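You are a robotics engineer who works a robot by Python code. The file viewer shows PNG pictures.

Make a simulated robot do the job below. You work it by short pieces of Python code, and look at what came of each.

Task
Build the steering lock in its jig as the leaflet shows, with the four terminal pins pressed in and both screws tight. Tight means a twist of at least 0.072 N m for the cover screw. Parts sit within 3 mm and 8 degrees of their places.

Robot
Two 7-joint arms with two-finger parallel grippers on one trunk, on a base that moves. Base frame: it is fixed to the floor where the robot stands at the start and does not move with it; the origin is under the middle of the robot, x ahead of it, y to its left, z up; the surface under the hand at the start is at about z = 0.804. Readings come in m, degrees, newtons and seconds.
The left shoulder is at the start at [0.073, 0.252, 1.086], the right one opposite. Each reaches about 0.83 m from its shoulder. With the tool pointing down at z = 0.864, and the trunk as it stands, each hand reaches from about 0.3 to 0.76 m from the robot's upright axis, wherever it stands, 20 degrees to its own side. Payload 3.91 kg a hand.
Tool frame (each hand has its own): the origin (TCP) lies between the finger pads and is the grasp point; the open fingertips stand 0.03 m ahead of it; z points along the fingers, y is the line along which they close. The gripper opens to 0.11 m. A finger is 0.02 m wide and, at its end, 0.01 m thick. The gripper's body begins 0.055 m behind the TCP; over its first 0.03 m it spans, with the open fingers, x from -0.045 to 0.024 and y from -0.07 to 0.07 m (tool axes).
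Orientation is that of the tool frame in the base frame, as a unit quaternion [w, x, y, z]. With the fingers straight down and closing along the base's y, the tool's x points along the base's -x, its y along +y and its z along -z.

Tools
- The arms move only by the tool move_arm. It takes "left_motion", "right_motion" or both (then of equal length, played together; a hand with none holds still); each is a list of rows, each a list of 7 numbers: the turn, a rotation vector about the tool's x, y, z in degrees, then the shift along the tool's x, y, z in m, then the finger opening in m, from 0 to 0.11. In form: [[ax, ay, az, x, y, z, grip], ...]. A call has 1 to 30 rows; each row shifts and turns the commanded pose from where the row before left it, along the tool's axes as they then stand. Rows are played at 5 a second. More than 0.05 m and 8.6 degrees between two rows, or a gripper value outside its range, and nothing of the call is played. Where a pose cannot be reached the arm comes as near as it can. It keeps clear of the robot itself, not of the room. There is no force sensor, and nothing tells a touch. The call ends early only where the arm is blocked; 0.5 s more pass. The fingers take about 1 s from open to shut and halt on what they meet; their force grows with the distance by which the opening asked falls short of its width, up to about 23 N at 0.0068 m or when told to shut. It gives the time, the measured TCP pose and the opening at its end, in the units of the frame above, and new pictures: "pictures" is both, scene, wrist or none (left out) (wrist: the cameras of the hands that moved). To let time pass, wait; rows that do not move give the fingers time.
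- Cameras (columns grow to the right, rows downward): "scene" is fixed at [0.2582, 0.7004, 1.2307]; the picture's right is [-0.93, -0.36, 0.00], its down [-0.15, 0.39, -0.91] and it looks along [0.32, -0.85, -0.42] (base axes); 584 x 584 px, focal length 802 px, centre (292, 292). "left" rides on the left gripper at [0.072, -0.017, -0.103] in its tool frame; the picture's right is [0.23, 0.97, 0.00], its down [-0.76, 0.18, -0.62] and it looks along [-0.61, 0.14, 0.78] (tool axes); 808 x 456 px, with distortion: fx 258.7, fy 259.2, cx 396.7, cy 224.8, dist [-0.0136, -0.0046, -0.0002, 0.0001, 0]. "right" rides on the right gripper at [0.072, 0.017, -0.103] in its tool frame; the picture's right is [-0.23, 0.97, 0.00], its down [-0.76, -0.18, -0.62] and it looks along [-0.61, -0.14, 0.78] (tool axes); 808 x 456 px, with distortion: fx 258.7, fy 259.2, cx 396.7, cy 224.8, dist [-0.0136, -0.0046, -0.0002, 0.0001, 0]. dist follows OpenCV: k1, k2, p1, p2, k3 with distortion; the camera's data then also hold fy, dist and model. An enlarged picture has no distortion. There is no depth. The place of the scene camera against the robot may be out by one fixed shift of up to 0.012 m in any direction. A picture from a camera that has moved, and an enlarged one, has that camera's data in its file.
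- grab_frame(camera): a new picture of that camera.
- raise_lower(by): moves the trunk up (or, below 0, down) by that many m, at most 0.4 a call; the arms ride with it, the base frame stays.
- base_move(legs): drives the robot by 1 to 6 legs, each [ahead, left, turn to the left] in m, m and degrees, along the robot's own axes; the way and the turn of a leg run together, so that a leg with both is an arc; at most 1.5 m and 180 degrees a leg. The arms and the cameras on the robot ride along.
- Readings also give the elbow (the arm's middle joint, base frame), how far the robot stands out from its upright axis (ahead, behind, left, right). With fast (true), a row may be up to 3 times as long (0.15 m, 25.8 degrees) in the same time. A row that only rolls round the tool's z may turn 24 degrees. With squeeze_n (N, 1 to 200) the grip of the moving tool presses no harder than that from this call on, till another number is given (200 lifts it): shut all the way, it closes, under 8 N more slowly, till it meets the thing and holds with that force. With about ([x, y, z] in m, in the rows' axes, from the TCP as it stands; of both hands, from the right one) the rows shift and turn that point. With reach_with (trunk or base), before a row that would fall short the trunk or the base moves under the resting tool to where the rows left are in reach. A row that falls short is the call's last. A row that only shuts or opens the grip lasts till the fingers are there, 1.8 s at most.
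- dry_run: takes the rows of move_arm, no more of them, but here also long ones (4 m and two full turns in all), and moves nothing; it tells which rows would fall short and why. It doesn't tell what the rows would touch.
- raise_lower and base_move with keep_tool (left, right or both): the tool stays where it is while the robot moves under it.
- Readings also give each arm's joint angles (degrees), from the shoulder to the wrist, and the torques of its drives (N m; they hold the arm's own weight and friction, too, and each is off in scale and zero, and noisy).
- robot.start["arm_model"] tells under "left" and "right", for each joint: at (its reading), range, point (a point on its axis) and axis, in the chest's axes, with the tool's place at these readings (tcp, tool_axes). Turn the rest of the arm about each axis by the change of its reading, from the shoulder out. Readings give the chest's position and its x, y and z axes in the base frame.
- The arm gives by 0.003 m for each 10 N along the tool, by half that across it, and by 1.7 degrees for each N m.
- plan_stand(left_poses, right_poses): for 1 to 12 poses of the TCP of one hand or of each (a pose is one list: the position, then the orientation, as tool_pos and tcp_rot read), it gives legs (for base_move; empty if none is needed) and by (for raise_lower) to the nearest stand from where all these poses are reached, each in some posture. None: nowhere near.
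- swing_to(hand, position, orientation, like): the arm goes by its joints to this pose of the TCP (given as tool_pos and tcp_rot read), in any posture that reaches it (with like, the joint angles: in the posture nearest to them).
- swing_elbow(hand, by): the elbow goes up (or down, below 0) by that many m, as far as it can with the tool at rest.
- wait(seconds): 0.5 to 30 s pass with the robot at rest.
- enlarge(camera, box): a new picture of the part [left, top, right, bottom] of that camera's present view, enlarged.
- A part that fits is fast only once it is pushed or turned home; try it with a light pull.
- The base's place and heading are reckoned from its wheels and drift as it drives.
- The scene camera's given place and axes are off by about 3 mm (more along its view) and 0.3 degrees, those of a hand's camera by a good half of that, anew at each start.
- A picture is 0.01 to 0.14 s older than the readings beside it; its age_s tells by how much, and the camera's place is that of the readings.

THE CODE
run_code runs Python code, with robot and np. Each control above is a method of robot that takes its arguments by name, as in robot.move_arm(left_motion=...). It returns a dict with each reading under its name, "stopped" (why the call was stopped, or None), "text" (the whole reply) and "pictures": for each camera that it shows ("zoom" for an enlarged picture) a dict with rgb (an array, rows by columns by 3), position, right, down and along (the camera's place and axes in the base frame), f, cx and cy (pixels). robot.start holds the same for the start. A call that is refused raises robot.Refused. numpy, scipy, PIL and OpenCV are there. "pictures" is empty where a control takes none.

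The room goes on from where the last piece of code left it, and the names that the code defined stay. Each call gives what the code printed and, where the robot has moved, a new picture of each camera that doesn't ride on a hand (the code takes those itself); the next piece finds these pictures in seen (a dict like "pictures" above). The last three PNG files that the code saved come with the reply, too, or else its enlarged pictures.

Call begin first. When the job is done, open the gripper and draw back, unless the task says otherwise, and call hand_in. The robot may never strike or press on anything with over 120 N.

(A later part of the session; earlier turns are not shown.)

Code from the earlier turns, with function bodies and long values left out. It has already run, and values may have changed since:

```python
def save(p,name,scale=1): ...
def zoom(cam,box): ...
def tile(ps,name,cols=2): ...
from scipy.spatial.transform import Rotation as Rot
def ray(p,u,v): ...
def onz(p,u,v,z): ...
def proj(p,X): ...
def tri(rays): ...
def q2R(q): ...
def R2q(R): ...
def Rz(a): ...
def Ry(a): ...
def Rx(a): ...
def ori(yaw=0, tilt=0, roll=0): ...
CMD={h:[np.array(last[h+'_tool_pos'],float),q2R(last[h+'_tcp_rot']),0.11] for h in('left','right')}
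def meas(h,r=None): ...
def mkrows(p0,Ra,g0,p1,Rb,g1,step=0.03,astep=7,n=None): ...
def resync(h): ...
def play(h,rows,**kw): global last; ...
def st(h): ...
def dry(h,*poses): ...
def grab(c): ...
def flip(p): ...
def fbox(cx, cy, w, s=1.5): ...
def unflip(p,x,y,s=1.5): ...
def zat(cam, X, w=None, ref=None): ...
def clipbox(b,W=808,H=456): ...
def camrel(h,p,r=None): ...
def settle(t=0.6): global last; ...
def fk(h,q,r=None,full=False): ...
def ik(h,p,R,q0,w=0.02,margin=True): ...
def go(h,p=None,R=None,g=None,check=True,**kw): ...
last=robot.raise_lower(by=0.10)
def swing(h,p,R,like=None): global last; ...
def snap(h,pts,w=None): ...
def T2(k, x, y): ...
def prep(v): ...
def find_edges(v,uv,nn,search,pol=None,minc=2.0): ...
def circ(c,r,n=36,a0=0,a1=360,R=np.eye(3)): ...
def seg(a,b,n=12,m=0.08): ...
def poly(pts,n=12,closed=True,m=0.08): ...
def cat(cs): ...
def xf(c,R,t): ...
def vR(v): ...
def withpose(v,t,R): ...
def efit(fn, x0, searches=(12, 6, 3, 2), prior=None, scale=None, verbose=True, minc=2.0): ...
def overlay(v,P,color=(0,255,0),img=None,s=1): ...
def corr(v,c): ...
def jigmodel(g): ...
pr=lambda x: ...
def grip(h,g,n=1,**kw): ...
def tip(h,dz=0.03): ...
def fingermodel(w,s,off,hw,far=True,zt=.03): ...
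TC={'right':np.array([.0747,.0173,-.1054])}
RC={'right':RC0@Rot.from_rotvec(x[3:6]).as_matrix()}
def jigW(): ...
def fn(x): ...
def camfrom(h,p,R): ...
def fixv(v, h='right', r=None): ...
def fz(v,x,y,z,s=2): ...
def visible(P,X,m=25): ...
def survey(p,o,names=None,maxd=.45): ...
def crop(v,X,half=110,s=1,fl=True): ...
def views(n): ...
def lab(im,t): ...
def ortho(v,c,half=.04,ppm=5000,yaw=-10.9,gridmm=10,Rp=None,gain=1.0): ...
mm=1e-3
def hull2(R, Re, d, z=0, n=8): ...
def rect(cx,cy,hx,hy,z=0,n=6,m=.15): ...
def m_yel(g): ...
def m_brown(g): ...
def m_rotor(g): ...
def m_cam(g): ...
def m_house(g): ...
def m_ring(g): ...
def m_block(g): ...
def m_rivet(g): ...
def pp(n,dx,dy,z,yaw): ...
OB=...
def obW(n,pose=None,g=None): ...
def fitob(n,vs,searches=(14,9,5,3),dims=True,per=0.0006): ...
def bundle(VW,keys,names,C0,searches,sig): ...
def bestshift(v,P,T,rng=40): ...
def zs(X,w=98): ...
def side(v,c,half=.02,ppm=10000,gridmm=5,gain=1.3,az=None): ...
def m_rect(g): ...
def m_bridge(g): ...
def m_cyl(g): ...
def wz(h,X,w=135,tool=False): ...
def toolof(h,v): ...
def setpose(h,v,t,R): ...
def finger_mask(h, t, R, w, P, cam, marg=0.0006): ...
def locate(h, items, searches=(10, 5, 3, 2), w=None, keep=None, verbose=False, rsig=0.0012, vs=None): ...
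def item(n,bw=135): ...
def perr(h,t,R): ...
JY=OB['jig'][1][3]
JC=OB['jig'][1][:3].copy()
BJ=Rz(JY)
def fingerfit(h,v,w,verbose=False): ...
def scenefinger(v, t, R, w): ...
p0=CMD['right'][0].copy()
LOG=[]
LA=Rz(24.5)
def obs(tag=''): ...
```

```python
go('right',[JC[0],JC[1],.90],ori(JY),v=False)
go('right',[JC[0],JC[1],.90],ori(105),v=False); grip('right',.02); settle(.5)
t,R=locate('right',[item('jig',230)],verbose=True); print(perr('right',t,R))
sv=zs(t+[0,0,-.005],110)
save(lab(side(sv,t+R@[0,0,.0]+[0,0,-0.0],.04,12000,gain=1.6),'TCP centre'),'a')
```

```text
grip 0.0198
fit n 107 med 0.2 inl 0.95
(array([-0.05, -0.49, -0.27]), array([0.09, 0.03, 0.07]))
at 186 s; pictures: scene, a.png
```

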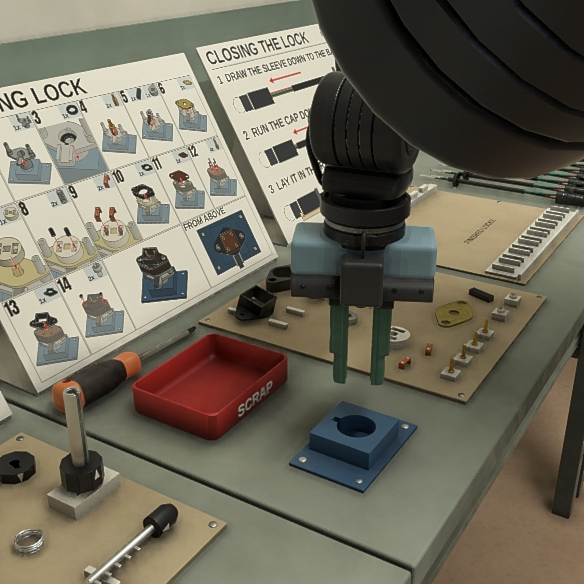

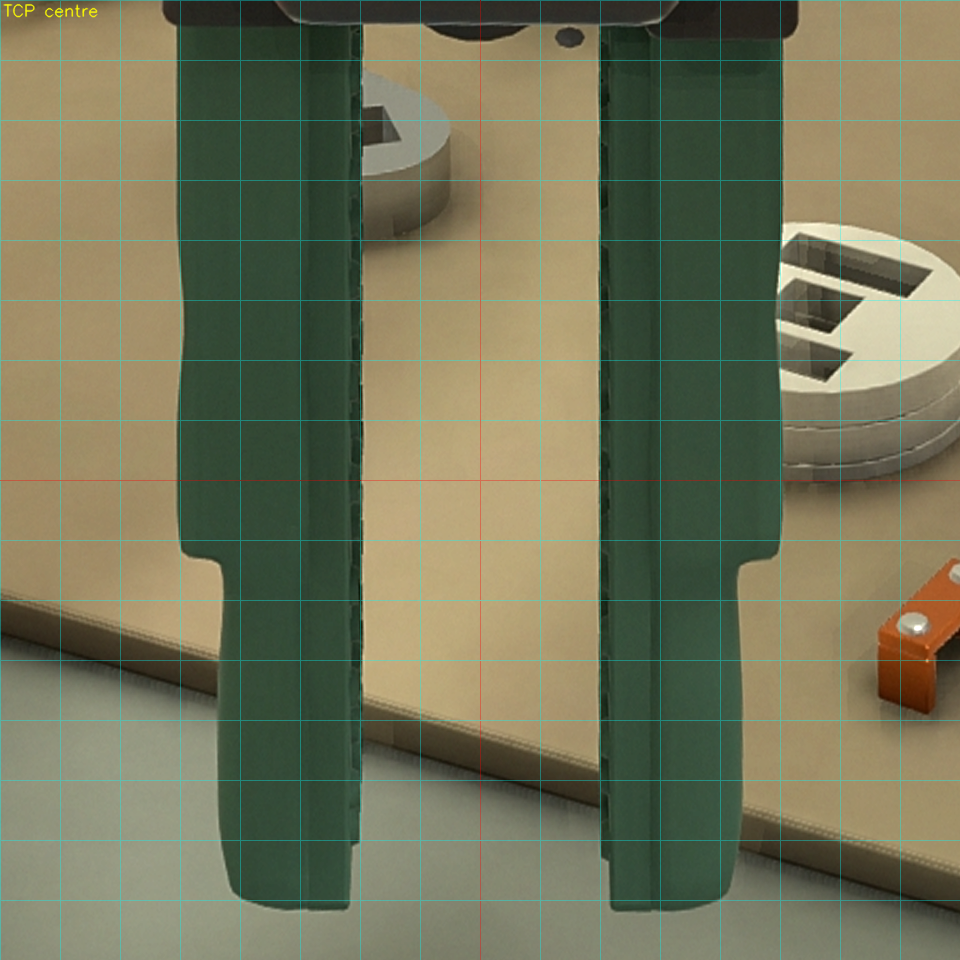

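```python
BIAS={'right':np.zeros(3),'left':np.zeros(3)}
def rv(R): return np.degrees(Rot.from_matrix(R).as_rotvec())
def servo(h,tt,Rt,items,tol=(.3,.3,.5),rtol=.45,nmax=6,pt=(0,0,.03),first=True,v=True,**kw):
    # bring tool point pt to where it is for the pose (tt,Rt); tol in tool axes, mm
    pt=np.array(pt); goal=tt+Rt@pt; hist=[]
    if first: go(h,tt-BIAS[h],Rt,v=False); settle(.5)
    for k in range(nmax+1):
        t,R=locate(h,items,**kw); e=t+R@pt-goal; er=rv(R@Rt.T); et=Rt.T@e*1000
        p,Rc,_=CMD[h]; hist.append(t+R@pt-(p+Rc@pt)); BIAS[h]=np.mean(hist[-3:],0)
        if v: print('  err',et.round(2),'rot',er.round(2))
        if (abs(et)<=tol).all() and abs(er).max()<rtol: return t,R,True
        if k==nmax: break
        Rn=Rc if abs(er).max()<rtol else Rot.from_rotvec(np.radians(-er)).as_matrix()@Rc
        bad=abs(et)>np.array(tol)*.6
        d=-Rt@(et*bad)/1000*.8
        go(h,p+Rc@pt+d-Rn@pt,Rn,v=False); settle(.5)
    return t,R,False
def show(name='a'):
    tile([overlay(v,P)[::-1,::-1] for v,P,T in locate.o],name,2)
def travel(h,p,R,z=.96):
    p0,Ra,_=CMD[h]
    if p0[2]<z-.002: go(h,[p0[0],p0[1],z],v=False)
    go(h,[p[0],p[1],max(z,p[2])],R,v=False)
    if p[2]<z: go(h,p,R,v=False)
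hp=OB['housing'][1]; Rh=ori(hp[3]); tt=hp[:3]+[0,0,.041]
travel('right',tt+[0,0,.035],Rh); grip('right',.082)
servo('right',tt+[0,0,.03],Rh,[item('housing',200)],tol=(.8,.8,1))
servo('right',tt,Rh,[item('housing',230)],tol=(.4,.3,.6)); show()
save(zs(hp[:3]+[0,0,.01]),'b')
```

```text
grip 0.0813
  err [ 1.19  0.96 -0.42] rot [-0.09  0.04  0.23]
  err [-0.58 -0.26 -0.36] rot [-0.13  0.06  0.23]
  err [ 0.48 -0.07  2.58] rot [-0.12  0.03  0.24]
  err [-0.51 -0.56  0.14] rot [-0.11  0.03  0.26]
  err [ 0.36 -1.06 -0.97] rot [-0.11 -0.03  0.24]
  err [0.62 0.11 0.18] rot [-0.14  0.02  0.23]
  err [-0.26  0.58 -0.91] rot [-0.15 -0.01  0.22]
  err [-0.06 -0.48 -0.8 ] rot [-0.11  0.01  0.24]
  err [-0.03 -0.44  0.25] rot [-0.14  0.01  0.24]
at 202 s; pictures: scene, a.png, b.png
```

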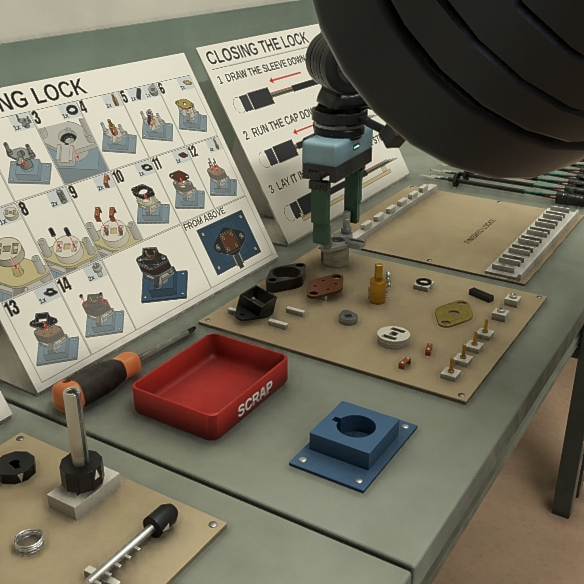

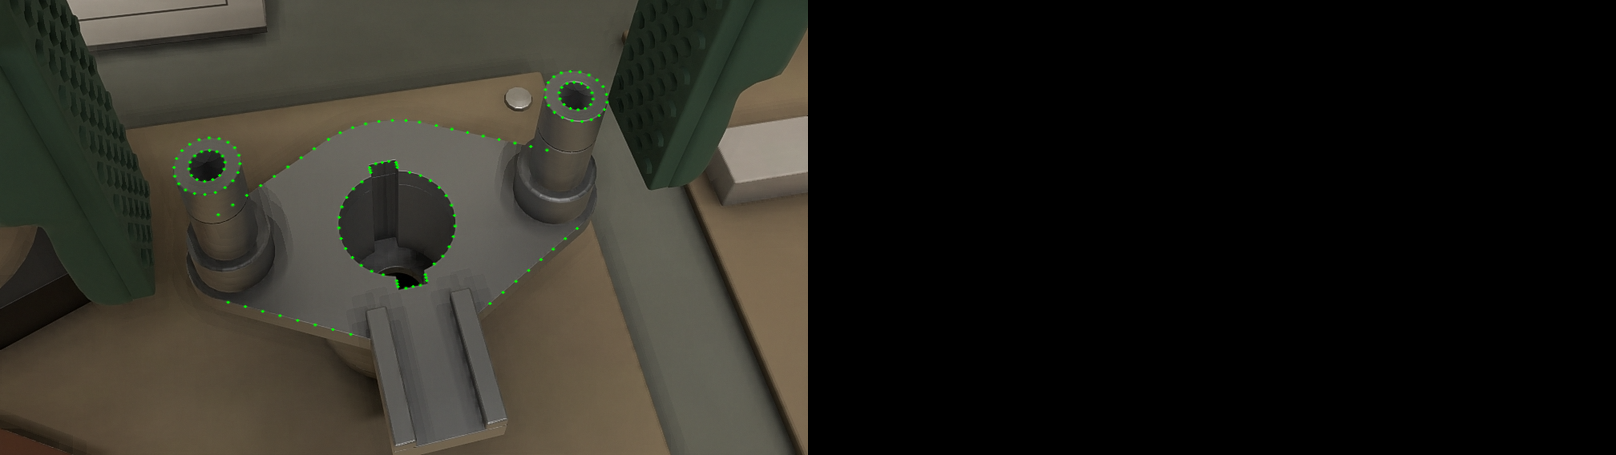

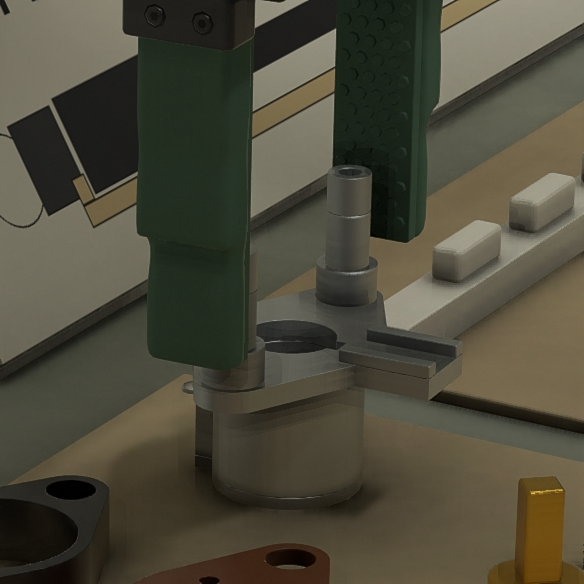

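```python
tg,Rg=locate('right',[item('housing',230)])
grip('right',0.0,squeeze_n=4); settle(1.0); print(last['right_grip_width'])
grip('right',0.0,squeeze_n=8); settle(.7); print(last['right_grip_width'])
grip('right',0.0,squeeze_n=15); settle(.7); print(last['right_grip_width'])
def rel(n,tg,Rg):
    p=OB[n][1]; return Rg.T@(p[:3]-tg),Rg.T@Rz(p[3])
def toolview(h,v): return withpose(v,TC[h],RC[h])
def inhand(h,M,H0,bw=200,searches=(10,5,3,2),tsig=.001,rsig=.02,v=None,verbose=True,keep=None,center=None):
    t0,R0_=H0
    v=v or wz(h,t0 if center is None else center,bw,tool=True); inhand.v=v; vt=toolview(h,v)
    P,T=xf(M,R0_,t0); k=~finger_mask(h,np.zeros(3),np.eye(3),last[h+'_grip_width'],P,TC[h],.0005)
    if keep is not None: k&=keep(M[0])
    M2=(M[0][k],M[1][k])
    pose=lambda x:(t0+x[:3],Rot.from_rotvec(x[3:]).as_matrix()@R0_)
    def fn(x):
        t,R=pose(x); return [(vt,*xf(M2,R,t))]
    x=efit(fn,np.zeros(6),searches,prior=lambda x:np.r_[x[:3]/tsig,x[3:]/rsig]*.5,verbose=verbose,scale=.001)
    inhand.o=fn(x); t,R=pose(x)
    if verbose: print('in hand',(t*1000).round(2),'shift',(x[:3]*1000).round(2),'turn',np.degrees(x[3:]).round(2),'sd',(efit.sd*np.r_[[1000]*3,[57.3]*3]).round(2))
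    return t,R
def model(n): return OB[n][0](OB[n][2])
H=rel('housing',tg,Rg); print(H[0]*1000)
go('right',CMD['right'][0]+[0,0,.03],step=.006); settle(.5)
H=inhand('right',model('housing'),H,230)
tile([overlay(*inhand.o[0][:2])[::-1,::-1],zs(hp[:3]+[0,0,.03])],'a')
```

```text
grip 0.0679
0.0679
grip 0.0679
0.0679
grip 0.0679
0.0679
[ 0.035   0.4656 40.7448]
right pos [ 0.5595 -0.2586  0.91  ] err mm [-2.1 -1.2 -0.1] rot err [0.01 0.11 0.21] grip 0.0679 J [119.1, 35.9, -120.3, 82.2, 101.0, -66.2, 50.0]
fit n 144 med 0.1 inl 0.98
in hand [-0.01  0.09 40.84] shift [-0.05 -0.37  0.1 ] turn [-0.01 -0.02  0.08] sd [0.03 0.01 0.04 0.04 0.03 0.03]
at 208 s; pictures: scene, a.png
```

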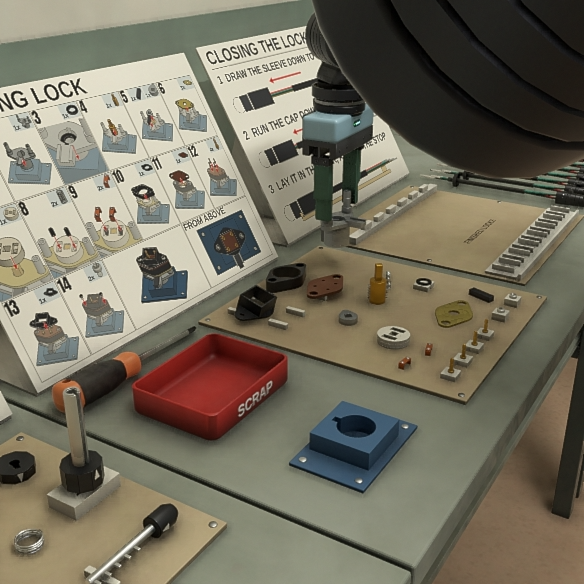

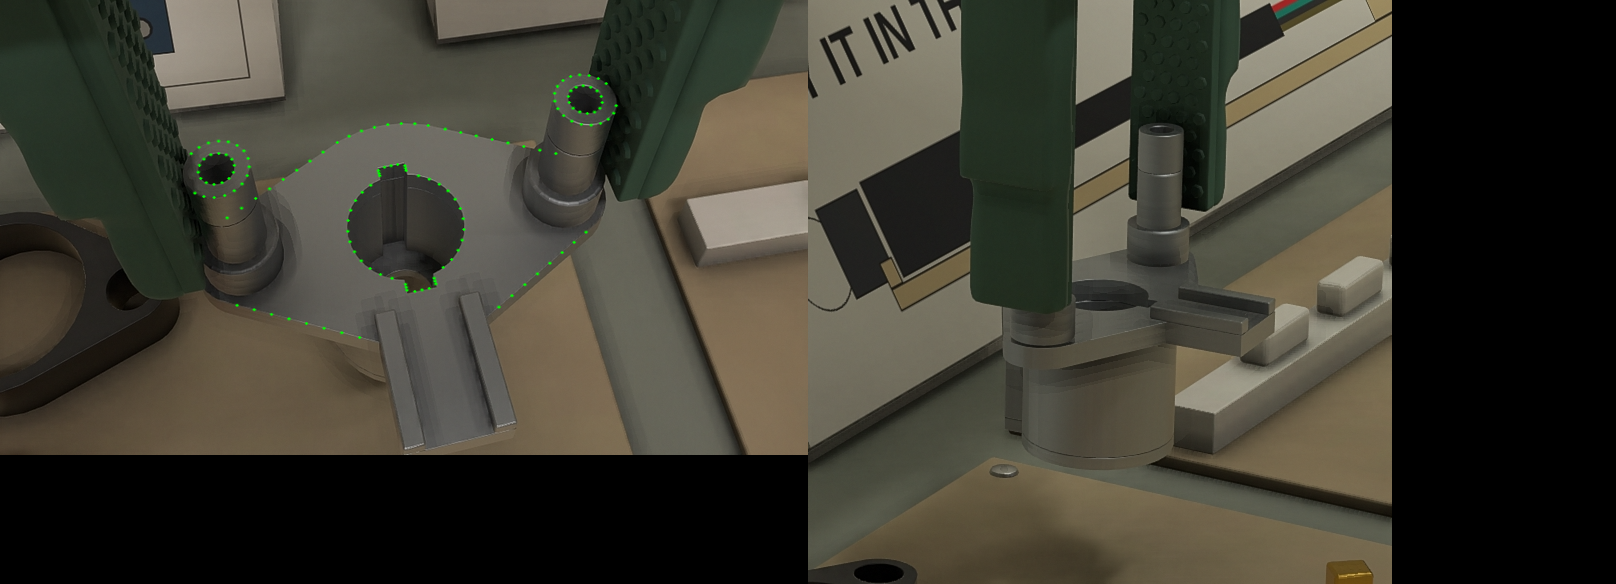

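```python
from scipy.spatial import ConvexHull
def prism(P,z0,z1):
    P=np.array(P)[:,:2]; return np.vstack([np.c_[P,np.full(len(P),z0)],np.c_[P,np.full(len(P),z1)]])
def cylp(cx,cy,r,z0,z1): return prism(circ((cx,cy,0),r,20)[0],z0,z1)
def boxp(x0,x1,y0,y1,z0,z1): return prism([(x0,y0),(x1,y0),(x1,y1),(x0,y1)],z0,z1)
LOZ=cat(hull2(.022,.0085,.029))[0]
SOL=dict(housing=[prism(LOZ,-.005,0),cylp(0,0,.017,-.035,0),boxp(.016,.0225,-.003,.003,-.035,0),boxp(-.037,-.014,-.0085,.0085,-.005,.003),cylp(0,.029,.005,0,.03),cylp(0,-.029,.005,0,.03),cylp(0,.029,.0068,0,.009),cylp(0,-.029,.0068,0,.009)])
def hidden(solids,P,cam,marg=.001):
    hit=np.zeros(len(P),bool); d=P-cam
    for s in solids:
        eq=ConvexHull(s).equations; n=eq[:,:3]; c=eq[:,3]-marg
        a=(cam@n.T+c)[None,:]; b=d@n.T
        with np.errstate(divide='ignore',invalid='ignore'): tt=-a/b
        t0=np.where(b<0,tt,-np.inf).max(1); t1=np.where(b>0,tt,np.inf).min(1)
        hit|=(t0<t1)&(t0<1)&(t1>0)
    return hit
def heldkeep(h,solids,H,extra=()):
    def keep(P,cam):
        p,R,_=CMD[h]; t=cam-R@TC[h]
        return ~hidden([(s@H[1].T+H[0])@R.T+t for s in solids]+list(extra),P,cam,.0015)
    return keep
def toolfor(H,pos,Rp):
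    R=Rp@H[1].T; return np.array(pos)-R@H[0],R
def partat(H,t,R): return t+R@H[0],R@H[1]
tt,Rt=toolfor(H,JC+[0,0,.035+.012],BJ)
travel('right',tt+[0,0,.02],Rt)
kp=heldkeep('right',SOL['housing'],H); ptb=H[0]+H[1]@[0,0,-.035]
t,R,ok=servo('right',tt,Rt,[item('jig',260)],tol=(.6,.6,1),pt=ptb,keep=kp,verbose=True)
H=inhand('right',model('housing'),H,230)
pp_,Rp=partat(H,t,R); sv=zs(JC+[0,0,.025])
Mh=cat([model('housing'),circ((0,0,-.035),.017,40)])
tile([overlay(*locate.o[0][:2])[::-1,::-1],overlay(sv,np.vstack([xf(Mh,Rp,pp_)[0],obW('jig')[0]]))],'a')
```

```text
fit n 70 med 0.1 inl 1.0
  err [-1.98 -0.34  1.88] rot [-0.08  0.06  0.28]
fit n 62 med 0.12 inl 1.0
  err [ 0.14 -0.52  0.53] rot [-0.12  0.07  0.25]
fit n 147 med 0.08 inl 1.0
in hand [ 0.02  0.1  40.77] shift [ 0.03  0.01 -0.08] turn [-0.02 -0.05 -0.07] sd [0.02 0.01 0.04 0.03 0.03 0.03]
at 215 s; pictures: scene, a.png
```

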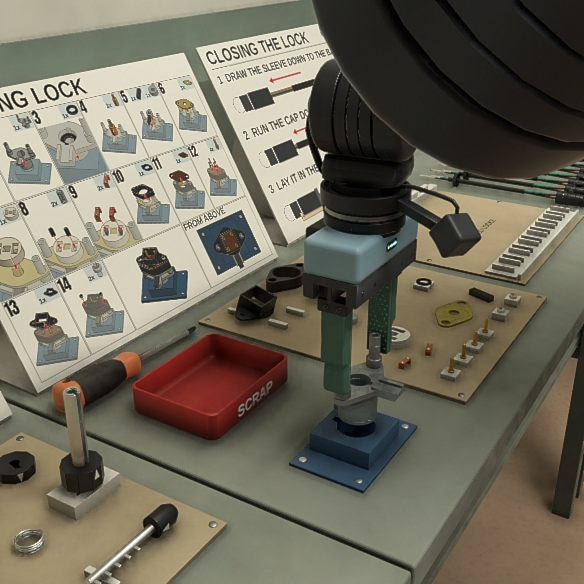

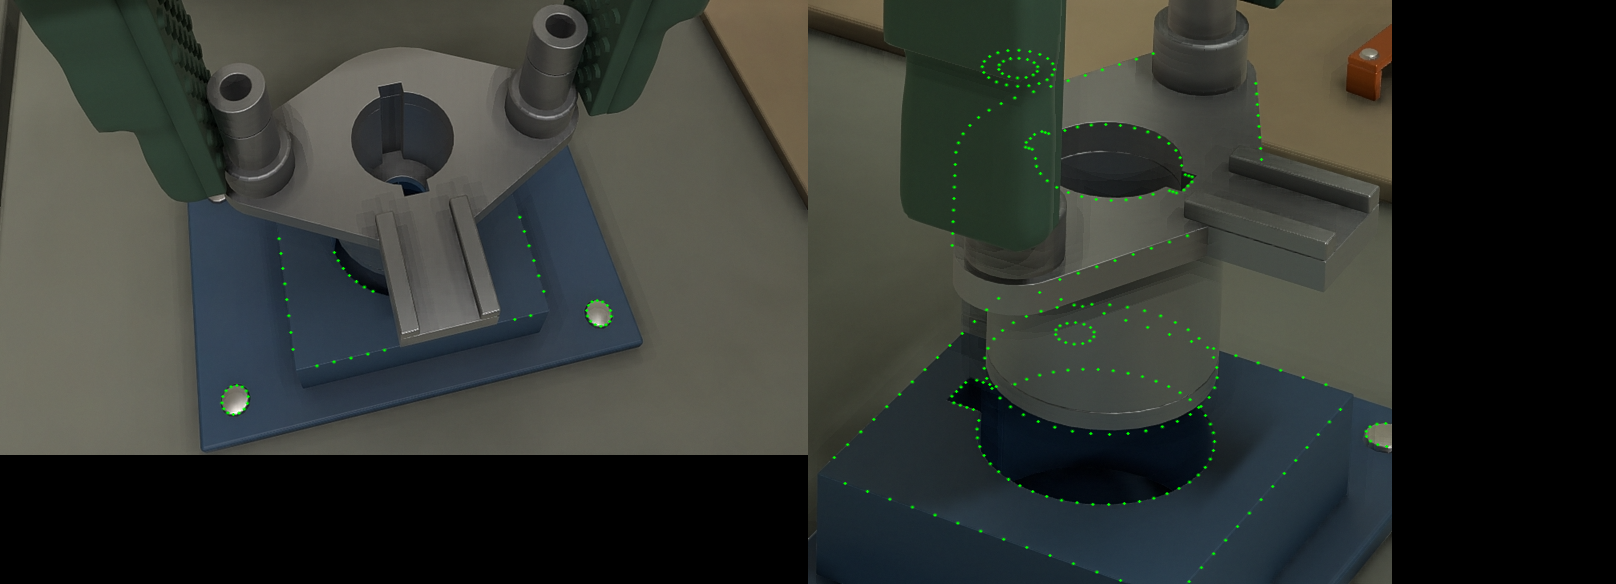

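```python
def where(h,H,pos,Rp,items,ptp,tag='',**kw):
    t,R=locate(h,items,**kw); pp_,Rq=partat(H,t,R)
    e=Rp.T@((pp_+Rq@ptp)-(pos+Rp@ptp))*1000
    p,Rc,_=CMD[h]
    print(tag,'part err',e.round(2),'rot',rv(Rp.T@Rq).round(2),'act-cmd',((t-p)*1000).round(2))
    where.t,where.R=t,R
    return e
def insert(h,H,pos,Rp,items,ptp,keep=None,tol=.2,hover=1.5,push=1.6,tries=5,nmax=10,ztol=.7,**kw):
    ptp=np.array(ptp); pt=H[0]+H[1]@ptp
    for k in range(tries):
        tt,Rt=toolfor(H,pos+[0,0,hover*mm],Rp)
        t,R,ok=servo(h,tt,Rt,items,tol=(tol,tol,ztol),pt=pt,keep=keep,nmax=nmax,v=False,**kw)
        e=Rp.T@(t+R@pt-(pos+Rp@ptp))*1000; print('hover',e.round(2),ok)
        if not ok and np.hypot(*e[:2])>2.2*tol: continue
        go(h,CMD[h][0]+[0,0,-(e[2]+push)*mm],v=False); settle(.5)
        e=where(h,H,pos,Rp,items,ptp,'push',keep=keep,**kw)
        if e[2]<-.6: return True
    return False
def down(h,d,step=.002): go(h,CMD[h][0]+[0,0,-d*mm],step=step,v=False); settle(.5)
ITJ=[item('jig',260)]
ok=insert('right',H,JC+[0,0,.035],BJ,ITJ,[0,0,-.035],kp); print(ok)
H2=inhand('right',model('housing'),H,230,v=locate.o[0][0])
tile([overlay(*locate.o[0][:2])[::-1,::-1],zs(JC+[0,0,.02])],'a')
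```

```text
hover [ 0.15 -0.69  0.68] False
hover [0.11 0.89 2.07] False
hover [-0.08  0.57  1.25] False
hover [ 0.12 -0.7   1.  ] False
hover [-0.31  0.4   1.07] False
False
fit n 147 med 0.09 inl 1.0
in hand [ 0.04  0.1  40.81] shift [ 0.02 -0.01  0.04] turn [-0.   -0.01  0.  ] sd [0.02 0.01 0.04 0.04 0.03 0.03]
at 268 s; pictures: scene, a.png
```

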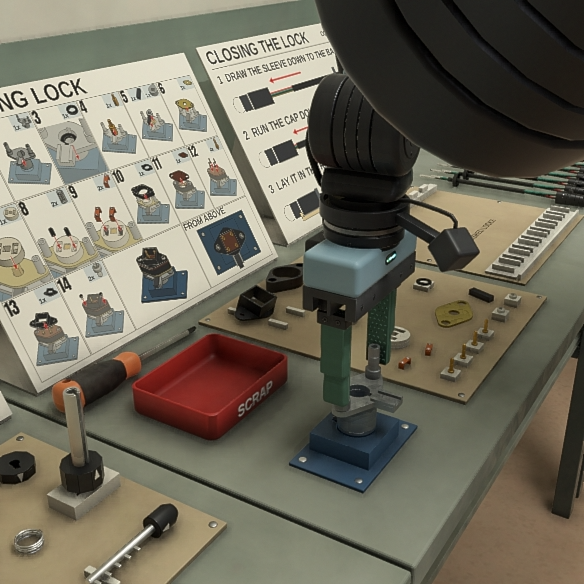

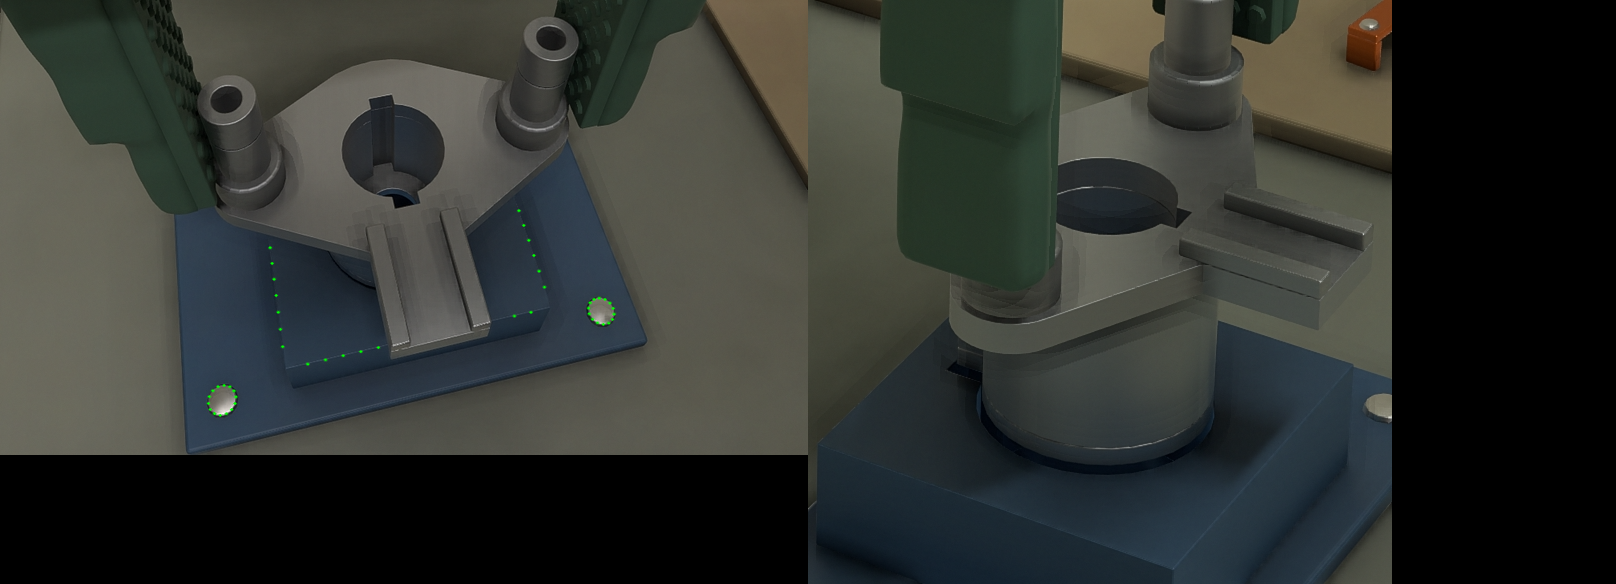

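```python
go('right',CMD['right'][0]+[0,0,.006],v=False); settle(.5)
p0=CMD['right'][0].copy()
def obs(tag=''):
    t,R=locate('right',ITJ,keep=kp); p=CMD['right'][0]
    print(tag,'cmd',((p-p0)@LA*1000).round(2),'act',((t-p0)@LA*1000).round(2),'rot',(perr('right',t,R)[1]@LA).round(2),'read',((meas('right')[0]-p0)@LA*1000).round(1),last['t'])
    return t,R
obs()
for k in range(8):
    go('right',CMD['right'][0]+[0,0,.01*mm*(-1)**k],v=False); obs('0.01')
for k in range(8):
    play('right',[[0,0,0,0,0,-.0003,0],[0,0,0,0,0,.0003,0]]); obs('net0 .3')
for k in range(8):
    play('right',[[0,0,0,0,0,-.003,0],[0,0,0,0,0,.003,0]]+[[0]*7]*4); obs('net0 3 + zeros')
for k in range(6):
    play('right',[[0,0,0,0,0,.00002*(-1)**k,0]]*10); obs('10x.02')
save(locate.o[0][0],'a',.3)
```

```text
cmd [0. 0. 0.] act [-2.37 -0.65 -1.05] rot [-0.06  0.07  0.31] read [-3.2 -0.6 -1.1] 269.5
0.01 cmd [0.   0.   0.01] act [-2.39 -0.61 -1.09] rot [-0.07  0.07  0.32] read [-3.3 -0.6 -1.2] 269.8
0.01 cmd [0. 0. 0.] act [-2.42 -0.57 -1.14] rot [-0.07  0.07  0.33] read [-3.3 -0.6 -1.2] 270.1
0.01 cmd [0.   0.   0.01] act [-2.42 -0.52 -1.15] rot [-0.07  0.07  0.33] read [-3.3 -0.4 -1.2] 270.4
0.01 cmd [0. 0. 0.] act [-2.41 -0.51 -1.12] rot [-0.07  0.07  0.34] read [-3.2 -0.5 -1.2] 270.7
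0.01 cmd [0.   0.   0.01] act [-2.41 -0.51 -1.1 ] rot [-0.07  0.07  0.33] read [-3.2 -0.5 -1.2] 271.0
0.01 cmd [0. 0. 0.] act [-2.4  -0.53 -1.1 ] rot [-0.07  0.07  0.33] read [-3.3 -0.6 -1.2] 271.3
0.01 cmd [0.   0.   0.01] act [-2.41 -0.54 -1.08] rot [-0.07  0.06  0.33] read [-3.3 -0.6 -1.2] 271.6
0.01 cmd [0. 0. 0.] act [-2.4  -0.55 -1.08] rot [-0.07  0.07  0.33] read [-3.3 -0.6 -1.2] 271.9
net0 .3 cmd [0. 0. 0.] act [-2.4  -0.57 -1.08] rot [-0.07  0.07  0.33] read [-3.3 -0.6 -1.2] 272.4
net0 .3 cmd [0. 0. 0.] act [-1.43 -0.71 -1.78] rot [-0.04  0.01  0.35] read [-1.4 -0.7 -1.9] 273.1
net0 .3 cmd [0. 0. 0.] act [-2.45 -0.35 -0.92] rot [-0.08  0.01  0.32] read [-3.8 -0.7  0.4] 273.8
net0 .3 cmd [0. 0. 0.] act [-1.01 -0.76 -1.92] rot [-0.04  0.08  0.36] read [-0.6 -0.6 -2.3] 274.5
net0 .3 cmd [0. 0. 0.] act [-1.13 -0.67 -1.91] rot [-0.04  0.07  0.35] read [-0.6 -0.6 -2.3] 275.0
net0 .3 cmd [0. 0. 0.] act [-1.06 -0.69 -1.82] rot [-0.05  0.07  0.36] read [-0.6 -0.6 -2.2] 275.5
net0 .3 cmd [0. 0. 0.] act [-0.97  0.35 -1.28] rot [-0.09 -0.03  0.33] read [ 0.  -0.1 -1.6] 276.0
net0 .3 cmd [0. 0. 0.] act [-1.95  0.56 -1.23] rot [-0.08  0.11  0.33] read [-1.8  0.8 -1.1] 276.5
net0 3 + zeros cmd [0. 0. 0.] act [-0.82  0.19 -0.41] rot [-0.09  0.01  0.33] read [-2.3  0.8 -1.3] 277.8
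net0 3 + zeros cmd [0. 0. 0.] act [-0.64  0.12 -0.01] rot [-0.1   0.    0.34] read [-2.2  0.7 -0.9] 279.1
net0 3 + zeros cmd [0. 0. 0.] act [-0.46  0.11 -0.64] rot [-0.09 -0.    0.33] read [-2.   0.6 -1.5] 280.4
net0 3 + zeros cmd [0. 0. 0.] act [-0.97  0.04 -2.18] rot [-0.09 -0.03  0.33] read [-1.2 -0.  -1.7] 281.7
net0 3 + zeros cmd [0. 0. 0.] act [-1.71  0.53 -0.71] rot [-0.09  0.02  0.32] read [-2.9  0.2 -0.3] 283.0
net0 3 + zeros cmd [0. 0. 0.] act [-2.24  0.63 -0.82] rot [-0.02  0.1   0.34] read [-2.7  0.5 -0.8] 284.3
net0 3 + zeros cmd [0. 0. 0.] act [-2.34 -0.25 -0.98] rot [-0.1  -0.02  0.33] read [-2.4  1.  -1.4] 285.6
net0 3 + zeros cmd [0. 0. 0.] act [-2.67 -0.32 -0.93] rot [-0.09 -0.01  0.31] read [-2.8  1.  -1.3] 286.9
10x.02 cmd [0. 0. 0.] act [-2.67 -0.34 -0.89] rot [-0.09 -0.01  0.31] read [-2.8  0.9 -1.3] 289.0
10x.02 cmd [0. 0. 0.] act [-2.67 -0.33 -0.9 ] rot [-0.1  -0.02  0.31] read [-2.8  0.9 -1.3] 291.1
10x.02 cmd [0. 0. 0.] act [-2.67 -0.33 -0.89] rot [-0.1  -0.02  0.31] read [-2.8  0.9 -1.3] 293.2
10x.02 cmd [0. 0. 0.] act [-2.69 -0.32 -0.91] rot [-0.1  -0.02  0.32] read [-2.8  0.9 -1.3] 295.3
10x.02 cmd [0. 0. 0.] act [-2.69 -0.32 -0.9 ] rot [-0.1  -0.02  0.31] read [-2.8  0.9 -1.3] 297.4
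10x.02 cmd [0. 0. 0.] act [-2.68 -0.34 -0.9 ] rot [-0.1  -0.02  0.31] read [-2.8  0.9 -1.3] 299.5
at 300 s; pictures: scene, a.png
```

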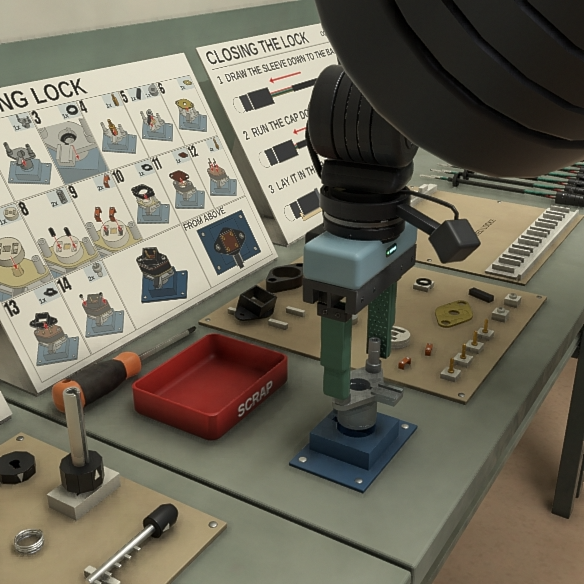

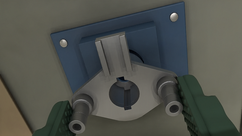

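```python
def creep(h,d,rate=.03,R=None):
    d=np.array(d,float); n=max(1,int(np.ceil(np.linalg.norm(d)/rate)))
    go(h,CMD[h][0]+d*mm,R,n=n,v=False,check=False)
for k in range(6): creep('right',[0,0,-.6],.02); obs('dn .02')
for k in range(4): creep('right',[0,0,.9],.05); obs('up .05')
for k in range(10): creep('right',LA@[.3,0,0],.02); obs('x .02')
for k in range(8): creep('right',LA@[0,-.3,0],.02); obs('y .02')
save(locate.o[0][0],'a',.3)
```

```text
dn .02 cmd [ 0.   0.  -0.6] act [-2.68 -0.33 -0.9 ] rot [-0.1  -0.02  0.31] read [-2.8  0.9 -1.3] 305.6
dn .02 cmd [ 0.   0.  -1.2] act [-2.68 -0.34 -0.89] rot [-0.1  -0.02  0.31] read [-2.8  0.9 -1.3] 311.7
dn .02 cmd [ 0.   0.  -1.8] act [-2.67 -0.35 -0.89] rot [-0.1  -0.02  0.31] read [-2.8  0.9 -1.3] 317.8
dn .02 cmd [ 0.   0.  -2.4] act [-2.66 -0.33 -0.9 ] rot [-0.1  -0.02  0.32] read [-2.8  0.9 -1.3] 323.9
dn .02 cmd [ 0.  0. -3.] act [-2.68 -0.32 -0.89] rot [-0.1  -0.02  0.32] read [-2.8  0.9 -1.3] 330.0
dn .02 cmd [ 0.   0.  -3.6] act [-2.7  -0.32 -0.86] rot [-0.1  -0.02  0.32] read [-2.8  0.9 -1.3] 336.1
up .05 cmd [ 0.   0.  -2.7] act [-2.67 -0.32 -0.88] rot [-0.1  -0.02  0.32] read [-2.8  0.9 -1.3] 339.8
up .05 cmd [ 0.   0.  -1.8] act [-2.7  -0.34 -0.9 ] rot [-0.1  -0.02  0.32] read [-2.8  0.9 -1.3] 343.5
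up .05 cmd [ 0.   0.  -0.9] act [-2.68 -0.34 -0.9 ] rot [-0.1  -0.02  0.31] read [-2.8  0.9 -1.3] 347.2
up .05 cmd [ 0.  0. -0.] act [-2.67 -0.33 -0.9 ] rot [-0.1  -0.02  0.31] read [-2.8  0.9 -1.3] 350.9
x .02 cmd [ 0.3  0.  -0. ] act [-2.68 -0.32 -0.88] rot [-0.09 -0.01  0.31] read [-2.8  0.9 -1.3] 354.0
x .02 cmd [ 0.6  0.  -0. ] act [-2.67 -0.34 -0.89] rot [-0.09 -0.01  0.32] read [-2.8  0.9 -1.3] 357.1
x .02 cmd [ 0.9  0.  -0. ] act [-2.69 -0.36 -0.91] rot [-0.09 -0.03  0.32] read [-2.8  0.9 -1.3] 360.2
x .02 cmd [ 1.2  0.  -0. ] act [-2.69 -0.34 -0.9 ] rot [-0.1  -0.02  0.33] read [-2.8  0.9 -1.3] 363.3
x .02 cmd [ 1.5  0.  -0. ] act [-2.71 -0.36 -0.89] rot [-0.09 -0.01  0.32] read [-2.8  0.9 -1.3] 366.4
x .02 cmd [ 1.8  0.  -0. ] act [-2.71 -0.35 -0.86] rot [-0.1  -0.02  0.33] read [-2.8  0.9 -1.3] 369.5
x .02 cmd [ 2.1  0.  -0. ] act [-2.7  -0.34 -0.87] rot [-0.1  -0.02  0.32] read [-2.8  0.9 -1.3] 372.6
x .02 cmd [ 2.4  0.  -0. ] act [-2.71 -0.36 -0.91] rot [-0.1  -0.02  0.32] read [-2.8  0.9 -1.3] 375.7
x .02 cmd [ 2.7  0.  -0. ] act [-2.7  -0.35 -0.91] rot [-0.08 -0.02  0.31] read [-2.8  0.9 -1.3] 378.8
x .02 cmd [ 3.  0. -0.] act [-2.69 -0.32 -0.89] rot [-0.1  -0.02  0.34] read [-2.8  0.9 -1.3] 381.9
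y .02 cmd [ 3.  -0.3 -0. ] act [-2.69 -0.33 -0.9 ] rot [-0.1  -0.02  0.34] read [-2.8  0.9 -1.3] 385.0
y .02 cmd [ 3.  -0.6 -0. ] act [-2.69 -0.37 -0.89] rot [-0.09 -0.01  0.32] read [-2.8  0.9 -1.3] 388.1
y .02 cmd [ 3.  -0.9 -0. ] act [-2.69 -0.35 -0.87] rot [-0.1  -0.02  0.32] read [-2.8  0.9 -1.3] 391.2
y .02 cmd [ 3.  -1.2 -0. ] act [-2.69 -0.35 -0.88] rot [-0.1  -0.02  0.31] read [-2.8  0.9 -1.3] 394.3
y .02 cmd [ 3.  -1.5 -0. ] act [-2.69 -0.38 -0.91] rot [-0.08 -0.02  0.32] read [-2.8  0.9 -1.3] 397.4
y .02 cmd [ 3.  -1.8 -0. ] act [-2.69 -0.33 -0.89] rot [-0.09 -0.01  0.31] read [-2.8  0.9 -1.3] 400.5
y .02 cmd [ 3.  -2.1 -0. ] act [-2.7  -0.33 -0.88] rot [-0.09 -0.01  0.31] read [-2.8  0.9 -1.3] 403.6
y .02 cmd [ 3.  -2.4 -0. ] act [-2.7  -0.33 -0.89] rot [-0.09 -0.01  0.31] read [-2.8  0.9 -1.3] 406.7
at 407 s; pictures: scene, a.png
```

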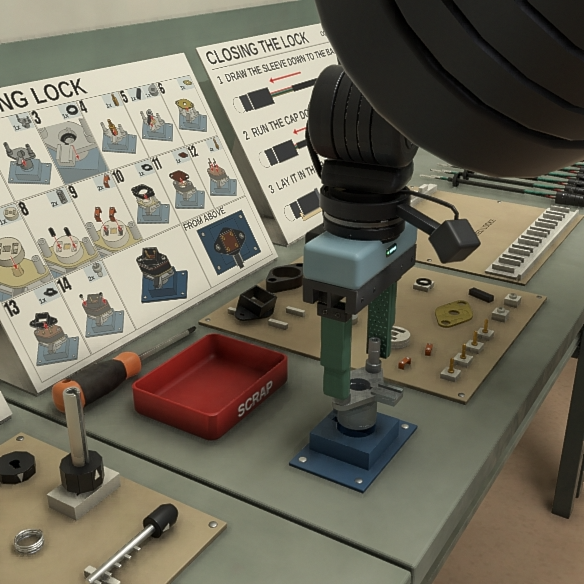

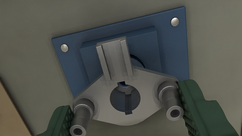

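```python
creep('right',[0,0,.3],.3); obs('kick')
creep('right',[0,0,.3],.3); obs('kick')
for k in range(10): creep('right',[0,0,.12],.12); obs('.12')
for k in range(6): creep('right',[0,0,-.6],.12); obs('5x.12')
save(locate.o[0][0],'a',.3)
```

```text
kick cmd [ 3.  -2.4  0.3] act [-1.38 -0.54 -0.56] rot [-0.15  0.06  0.3 ] read [-0.7 -0.7 -1.5] 407.3
kick cmd [ 3.  -2.4  0.6] act [-1.51 -0.31 -0.62] rot [-0.15  0.05  0.32] read [-0.7 -0.5 -1.6] 407.6
.12 cmd [ 3.   -2.4   0.72] act [-1.52 -0.31 -0.66] rot [-0.15  0.06  0.32] read [-0.7 -0.5 -1.6] 407.9
.12 cmd [ 3.   -2.4   0.84] act [-0.26 -0.73 -0.29] rot [-0.09  0.07  0.32] read [ 0.3 -0.4  0.1] 408.3
.12 cmd [ 3.   -2.4   0.96] act [-0.42 -0.46  1.02] rot [-0.11  0.07  0.32] read [-0.1 -0.1  0.9] 408.9
.12 cmd [ 3.   -2.4   1.08] act [-1.56 -0.38 -0.1 ] rot [-0.06  0.01  0.35] read [-1.  -0.4 -0.7] 409.6
.12 cmd [ 3.  -2.4  1.2] act [-1.54 -0.31  0.19] rot [-0.06  0.02  0.34] read [-1.  -0.3 -0.4] 409.9
.12 cmd [ 3.   -2.4   1.32] act [-1.47 -0.35  0.22] rot [-0.08  0.    0.34] read [-0.9 -0.4 -0.4] 410.2
.12 cmd [ 3.   -2.4   1.44] act [-1.46 -0.34  0.22] rot [-0.08  0.    0.34] read [-0.9 -0.4 -0.3] 410.5
.12 cmd [ 3.   -2.4   1.56] act [-0.19 -0.5  -0.43] rot [-0.08  0.05  0.34] read [-0.1 -0.6 -0.6] 410.9
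.12 cmd [ 3.   -2.4   1.68] act [-0.38 -0.43 -0.51] rot [-0.07  0.03  0.34] read [-0.3 -0.5 -0.6] 411.2
.12 cmd [ 3.  -2.4  1.8] act [-0.39 -0.36 -0.46] rot [-0.08  0.04  0.35] read [-0.3 -0.4 -0.6] 411.5
5x.12 cmd [ 3.  -2.4  1.2] act [-1.29  0.58 -0.12] rot [-0.04 -0.01  0.34] read [-1.2  0.6 -1. ] 412.6
5x.12 cmd [ 3.  -2.4  0.6] act [-1.04 -0.35 -1.64] rot [-0.08  0.07  0.32] read [-1.2 -0.  -1.5] 413.9
5x.12 cmd [ 3.  -2.4 -0. ] act [-2.    0.56 -1.96] rot [-0.06  0.05  0.34] read [-3.5 -0.  -2.7] 415.2
5x.12 cmd [ 3.  -2.4 -0.6] act [-2.09 -0.34 -1.73] rot [-0.12  0.02  0.34] read [-1.7 -0.1 -1.4] 416.3
5x.12 cmd [ 3.  -2.4 -1.2] act [-1.92 -0.42 -2.17] rot [-0.12  0.04  0.34] read [-1.6 -0.1 -1.8] 417.4
5x.12 cmd [ 3.  -2.4 -1.8] act [-2.19 -0.3  -2.43] rot [0.   0.08 0.34] read [-2.3  0.6 -1.9] 418.6
at 419 s; pictures: scene, a.png
```

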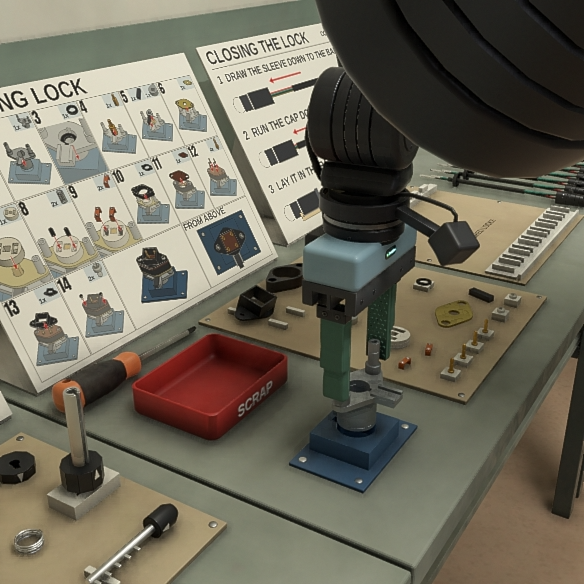

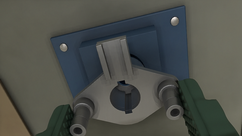

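```python
CMD['right'][0]=CMD['right'][0]-LA@[3*mm,-2.4*mm,0]
def fine(h,tt,Rt,pt,measure,tol=.22,zr=(-.9,1.2),nmax=14,v=True,first=True,tiltmax=.75,tolxy=None):
    # measure() -> true tool pose; brings tool point pt to the place it has at (tt,Rt)
    pt=np.array(pt); goal=tt+Rt@pt; hist=[]; best=None
    if first: go(h,tt-BIAS[h],Rt@np.eye(3) if Rot.from_matrix(CMD[h][1]@Rt.T).magnitude()>.02 else CMD[h][1],v=False); settle(.5)
    for k in range(nmax+1):
        t,R=measure(); e=LA.T@(t+R@pt-goal)*1000; er=LA.T@rv(R@Rt.T); p,Rc,_=CMD[h]
        hist.append(t-p); BIAS[h]=np.mean(hist[-4:],0)
        et=Rt.T@LA@e
        good=np.hypot(e[0],e[1])<tol if tolxy is None else (abs(et[0])<tolxy[0] and abs(et[1])<tolxy[1])
        if v: print('  e',e.round(2),'rot',er.round(2))
        if good and zr[0]<=e[2]<=zr[1] and abs(er[:2]).max()<tiltmax+.1 and abs(er[2])<.6: return t,R,True
        if k==nmax: break
        arm=LA.T@(R@pt)*1000; bestc=None
        kz=-round(er[2]/.5) if abs(er[2])>.4 else 0
        for kx in range(-round(er[0]/.5)-1,-round(er[0]/.5)+2):
            for ky in range(-round(er[1]/.5)-1,-round(er[1]/.5)+2):
                w=np.array([kx,ky,kz])*.5; en=e+np.cross(np.radians(w),arm); n=-np.round(en); r2=er+w
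                if abs(r2[:2]).max()>tiltmax: continue
                if zr[0]+.15<=en[2]<=zr[1]-.15: n[2]=0
                else: n[2]=-round(en[2]-(zr[0]+zr[1])/2) or -np.sign(en[2]-(zr[0]+zr[1])/2)*.6
                c=np.hypot(*(en+n)[:2])+.05*(abs(kx)+abs(ky))+.12*np.hypot(*r2[:2])
                if bestc is None or c<bestc[0]: bestc=(c,w,n)
        _,w,n=bestc; n=n*1.0; n[:2]*=.85
        if not n.any() and not w.any(): n[:2]=-e[:2]/np.hypot(*e[:2])*.2
        go(h,p+LA@n*mm,Rot.from_rotvec(LA@np.radians(w)).as_matrix()@Rc,v=False,n=1 if np.linalg.norm(n)<20 and abs(w).max()<5 else None); settle(.5)
    return t,R,False
def insert(h,H,pos,Rp,items,ptp,keep=None,tol=.22,hover=1.7,push=1.6,tries=5,nmax=14,v=False,need=.6,**kw):
    ptp=np.array(ptp); pt=H[0]+H[1]@ptp
    for k in range(tries):
        tt,Rt=toolfor(H,pos+[0,0,hover*mm],Rp)
        t,R,ok=fine(h,tt,Rt,pt,lambda:locate(h,items,keep=keep,**kw),tol=tol,zr=(.4-hover,1.2),nmax=nmax,v=v)
        e=Rp.T@(t+R@pt-(pos+Rp@ptp))*1000; print('hover',e.round(2),ok)
        if not ok and np.hypot(*e[:2])>1.8*tol: continue
        go(h,CMD[h][0]+[0,0,-(e[2]+push)*mm],v=False); settle(.5)
        e=where(h,H,pos,Rp,items,ptp,'push',keep=keep,**kw)
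        if e[2]<-need: return True
    return False
ok=insert('right',H,JC+[0,0,.035],BJ,ITJ,[0,0,-.035],kp,v=True,tries=3); print(ok)
H2=inhand('right',model('housing'),H,230,v=locate.o[0][0])
tile([overlay(*locate.o[0][:2])[::-1,::-1],zs(JC+[0,0,.02])],'a')
```

```text
e [1.19 0.54 1.01] rot [-0.15  0.06  0.31]
  e [1.27 0.15 1.38] rot [-0.54  0.14  0.33]
  e [ 0.01 -0.58 -0.75] rot [-0.64 -0.35  0.34]
  e [ 0.25  0.72 -0.36] rot [-0.04 -0.39  0.34]
  e [-0.5   0.15 -0.77] rot [-0.47  0.33  0.34]
  e [ 0.01 -0.07 -0.51] rot [-0.38 -0.06  0.35]
hover [ 0.05 -0.06  1.19] True
push part err [-0.43 -0.35 -1.21] rot [-0.22 -0.28  0.33] act-cmd [-1.33 -0.97 -0.13]
True
fit n 147 med 0.08 inl 1.0
in hand [ 0.03  0.11 40.81] shift [0.01 0.01 0.04] turn [-0.01 -0.05 -0.01] sd [0.02 0.01 0.04 0.04 0.03 0.03]
at 426 s; pictures: scene, a.png
```

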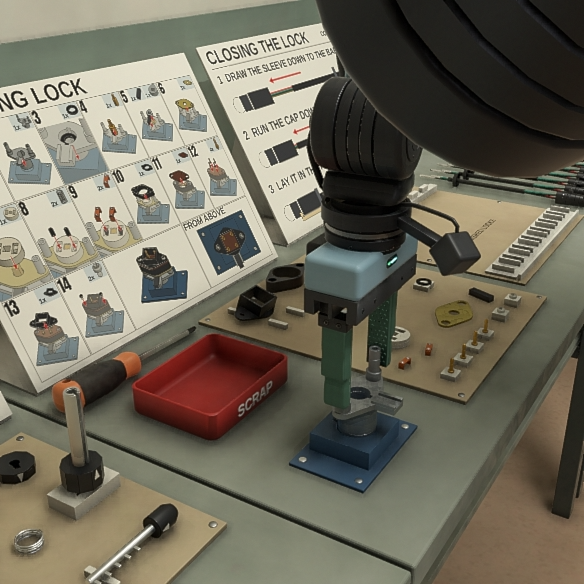

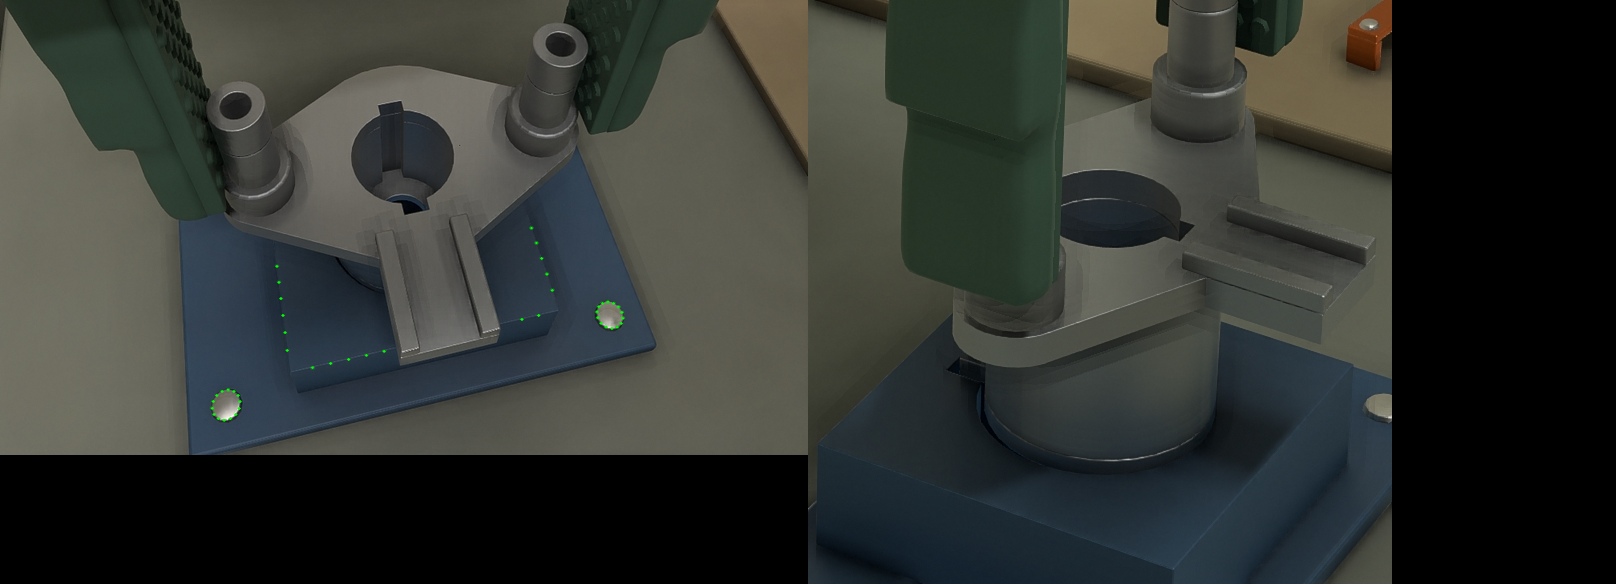

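```python
def lower(h,H,pos,Rp,items,ptp,depth,step=3,keep=None,lag=1.3,over=1.0,M=None,bw=200,gain=.5,**kw):
    ptp=np.array(ptp); e=where(h,H,pos,Rp,items,ptp,'start',keep=keep,**kw); z0=e[2]; tot=0; b0=(where.t-CMD[h][0])[2]
    while True:
        s=min(step,max(e[2]+depth+over,1.0)); lat=-(Rp@np.r_[e[:2],0])*gain*(np.hypot(*e[:2])>.25)
        go(h,CMD[h][0]+(lat+[0,0,-s])*mm,v=False); settle(.5)
        if M is not None:
            t,R=locate(h,items,keep=keep,**kw); H=inhand(h,M,H,v=locate.o[0][0],verbose=False)
            e2=where(h,H,pos,Rp,items,ptp,'down %.1f'%s,keep=keep,vs=[o[0] for o in locate.o],**kw)
        else: e2=where(h,H,pos,Rp,items,ptp,'down %.1f'%s,keep=keep,**kw)
        tot+=s; e=e2
        if e[2]<=-depth+.25: return e,H,True
        if (e[2]-z0)+tot>lag+.6: return e,H,False
e,H,ok=lower('right',H,JC+[0,0,.035],BJ,ITJ,[0,0,-.035],18,keep=kp,M=model('housing')); print(ok)
tile([overlay(*locate.o[0][:2])[::-1,::-1],zs(JC+[0,0,.02])],'a')
```

```text
start part err [-0.43 -0.35 -1.21] rot [-0.22 -0.28  0.33] act-cmd [-1.33 -0.97 -0.13]
down 3.0 part err [-0.18 -0.46 -3.81] rot [-0.3  -0.38  0.36] act-cmd [-1.44 -1.12  0.31]
down 3.0 part err [-0.09 -0.36 -7.38] rot [-0.36 -0.43  0.35] act-cmd [-1.49 -1.16 -0.28]
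down 3.0 part err [  0.05   0.3  -10.54] rot [-0.31 -0.33  0.37] act-cmd [-1.19 -0.79 -0.42]
down 3.0 part err [  0.07   0.28 -14.26] rot [-0.34 -0.33  0.36] act-cmd [-1.13 -0.63 -1.15]
down 3.0 part err [ -0.31  -0.13 -16.65] rot [-0.29 -0.46  0.36] act-cmd [-1.68 -0.87 -0.55]
down 2.3 part err [ -0.11   0.24 -18.12] rot [-0.46 -0.48  0.31] act-cmd [-1.56 -0.34  0.32]
True
at 432 s; pictures: scene, a.png
```

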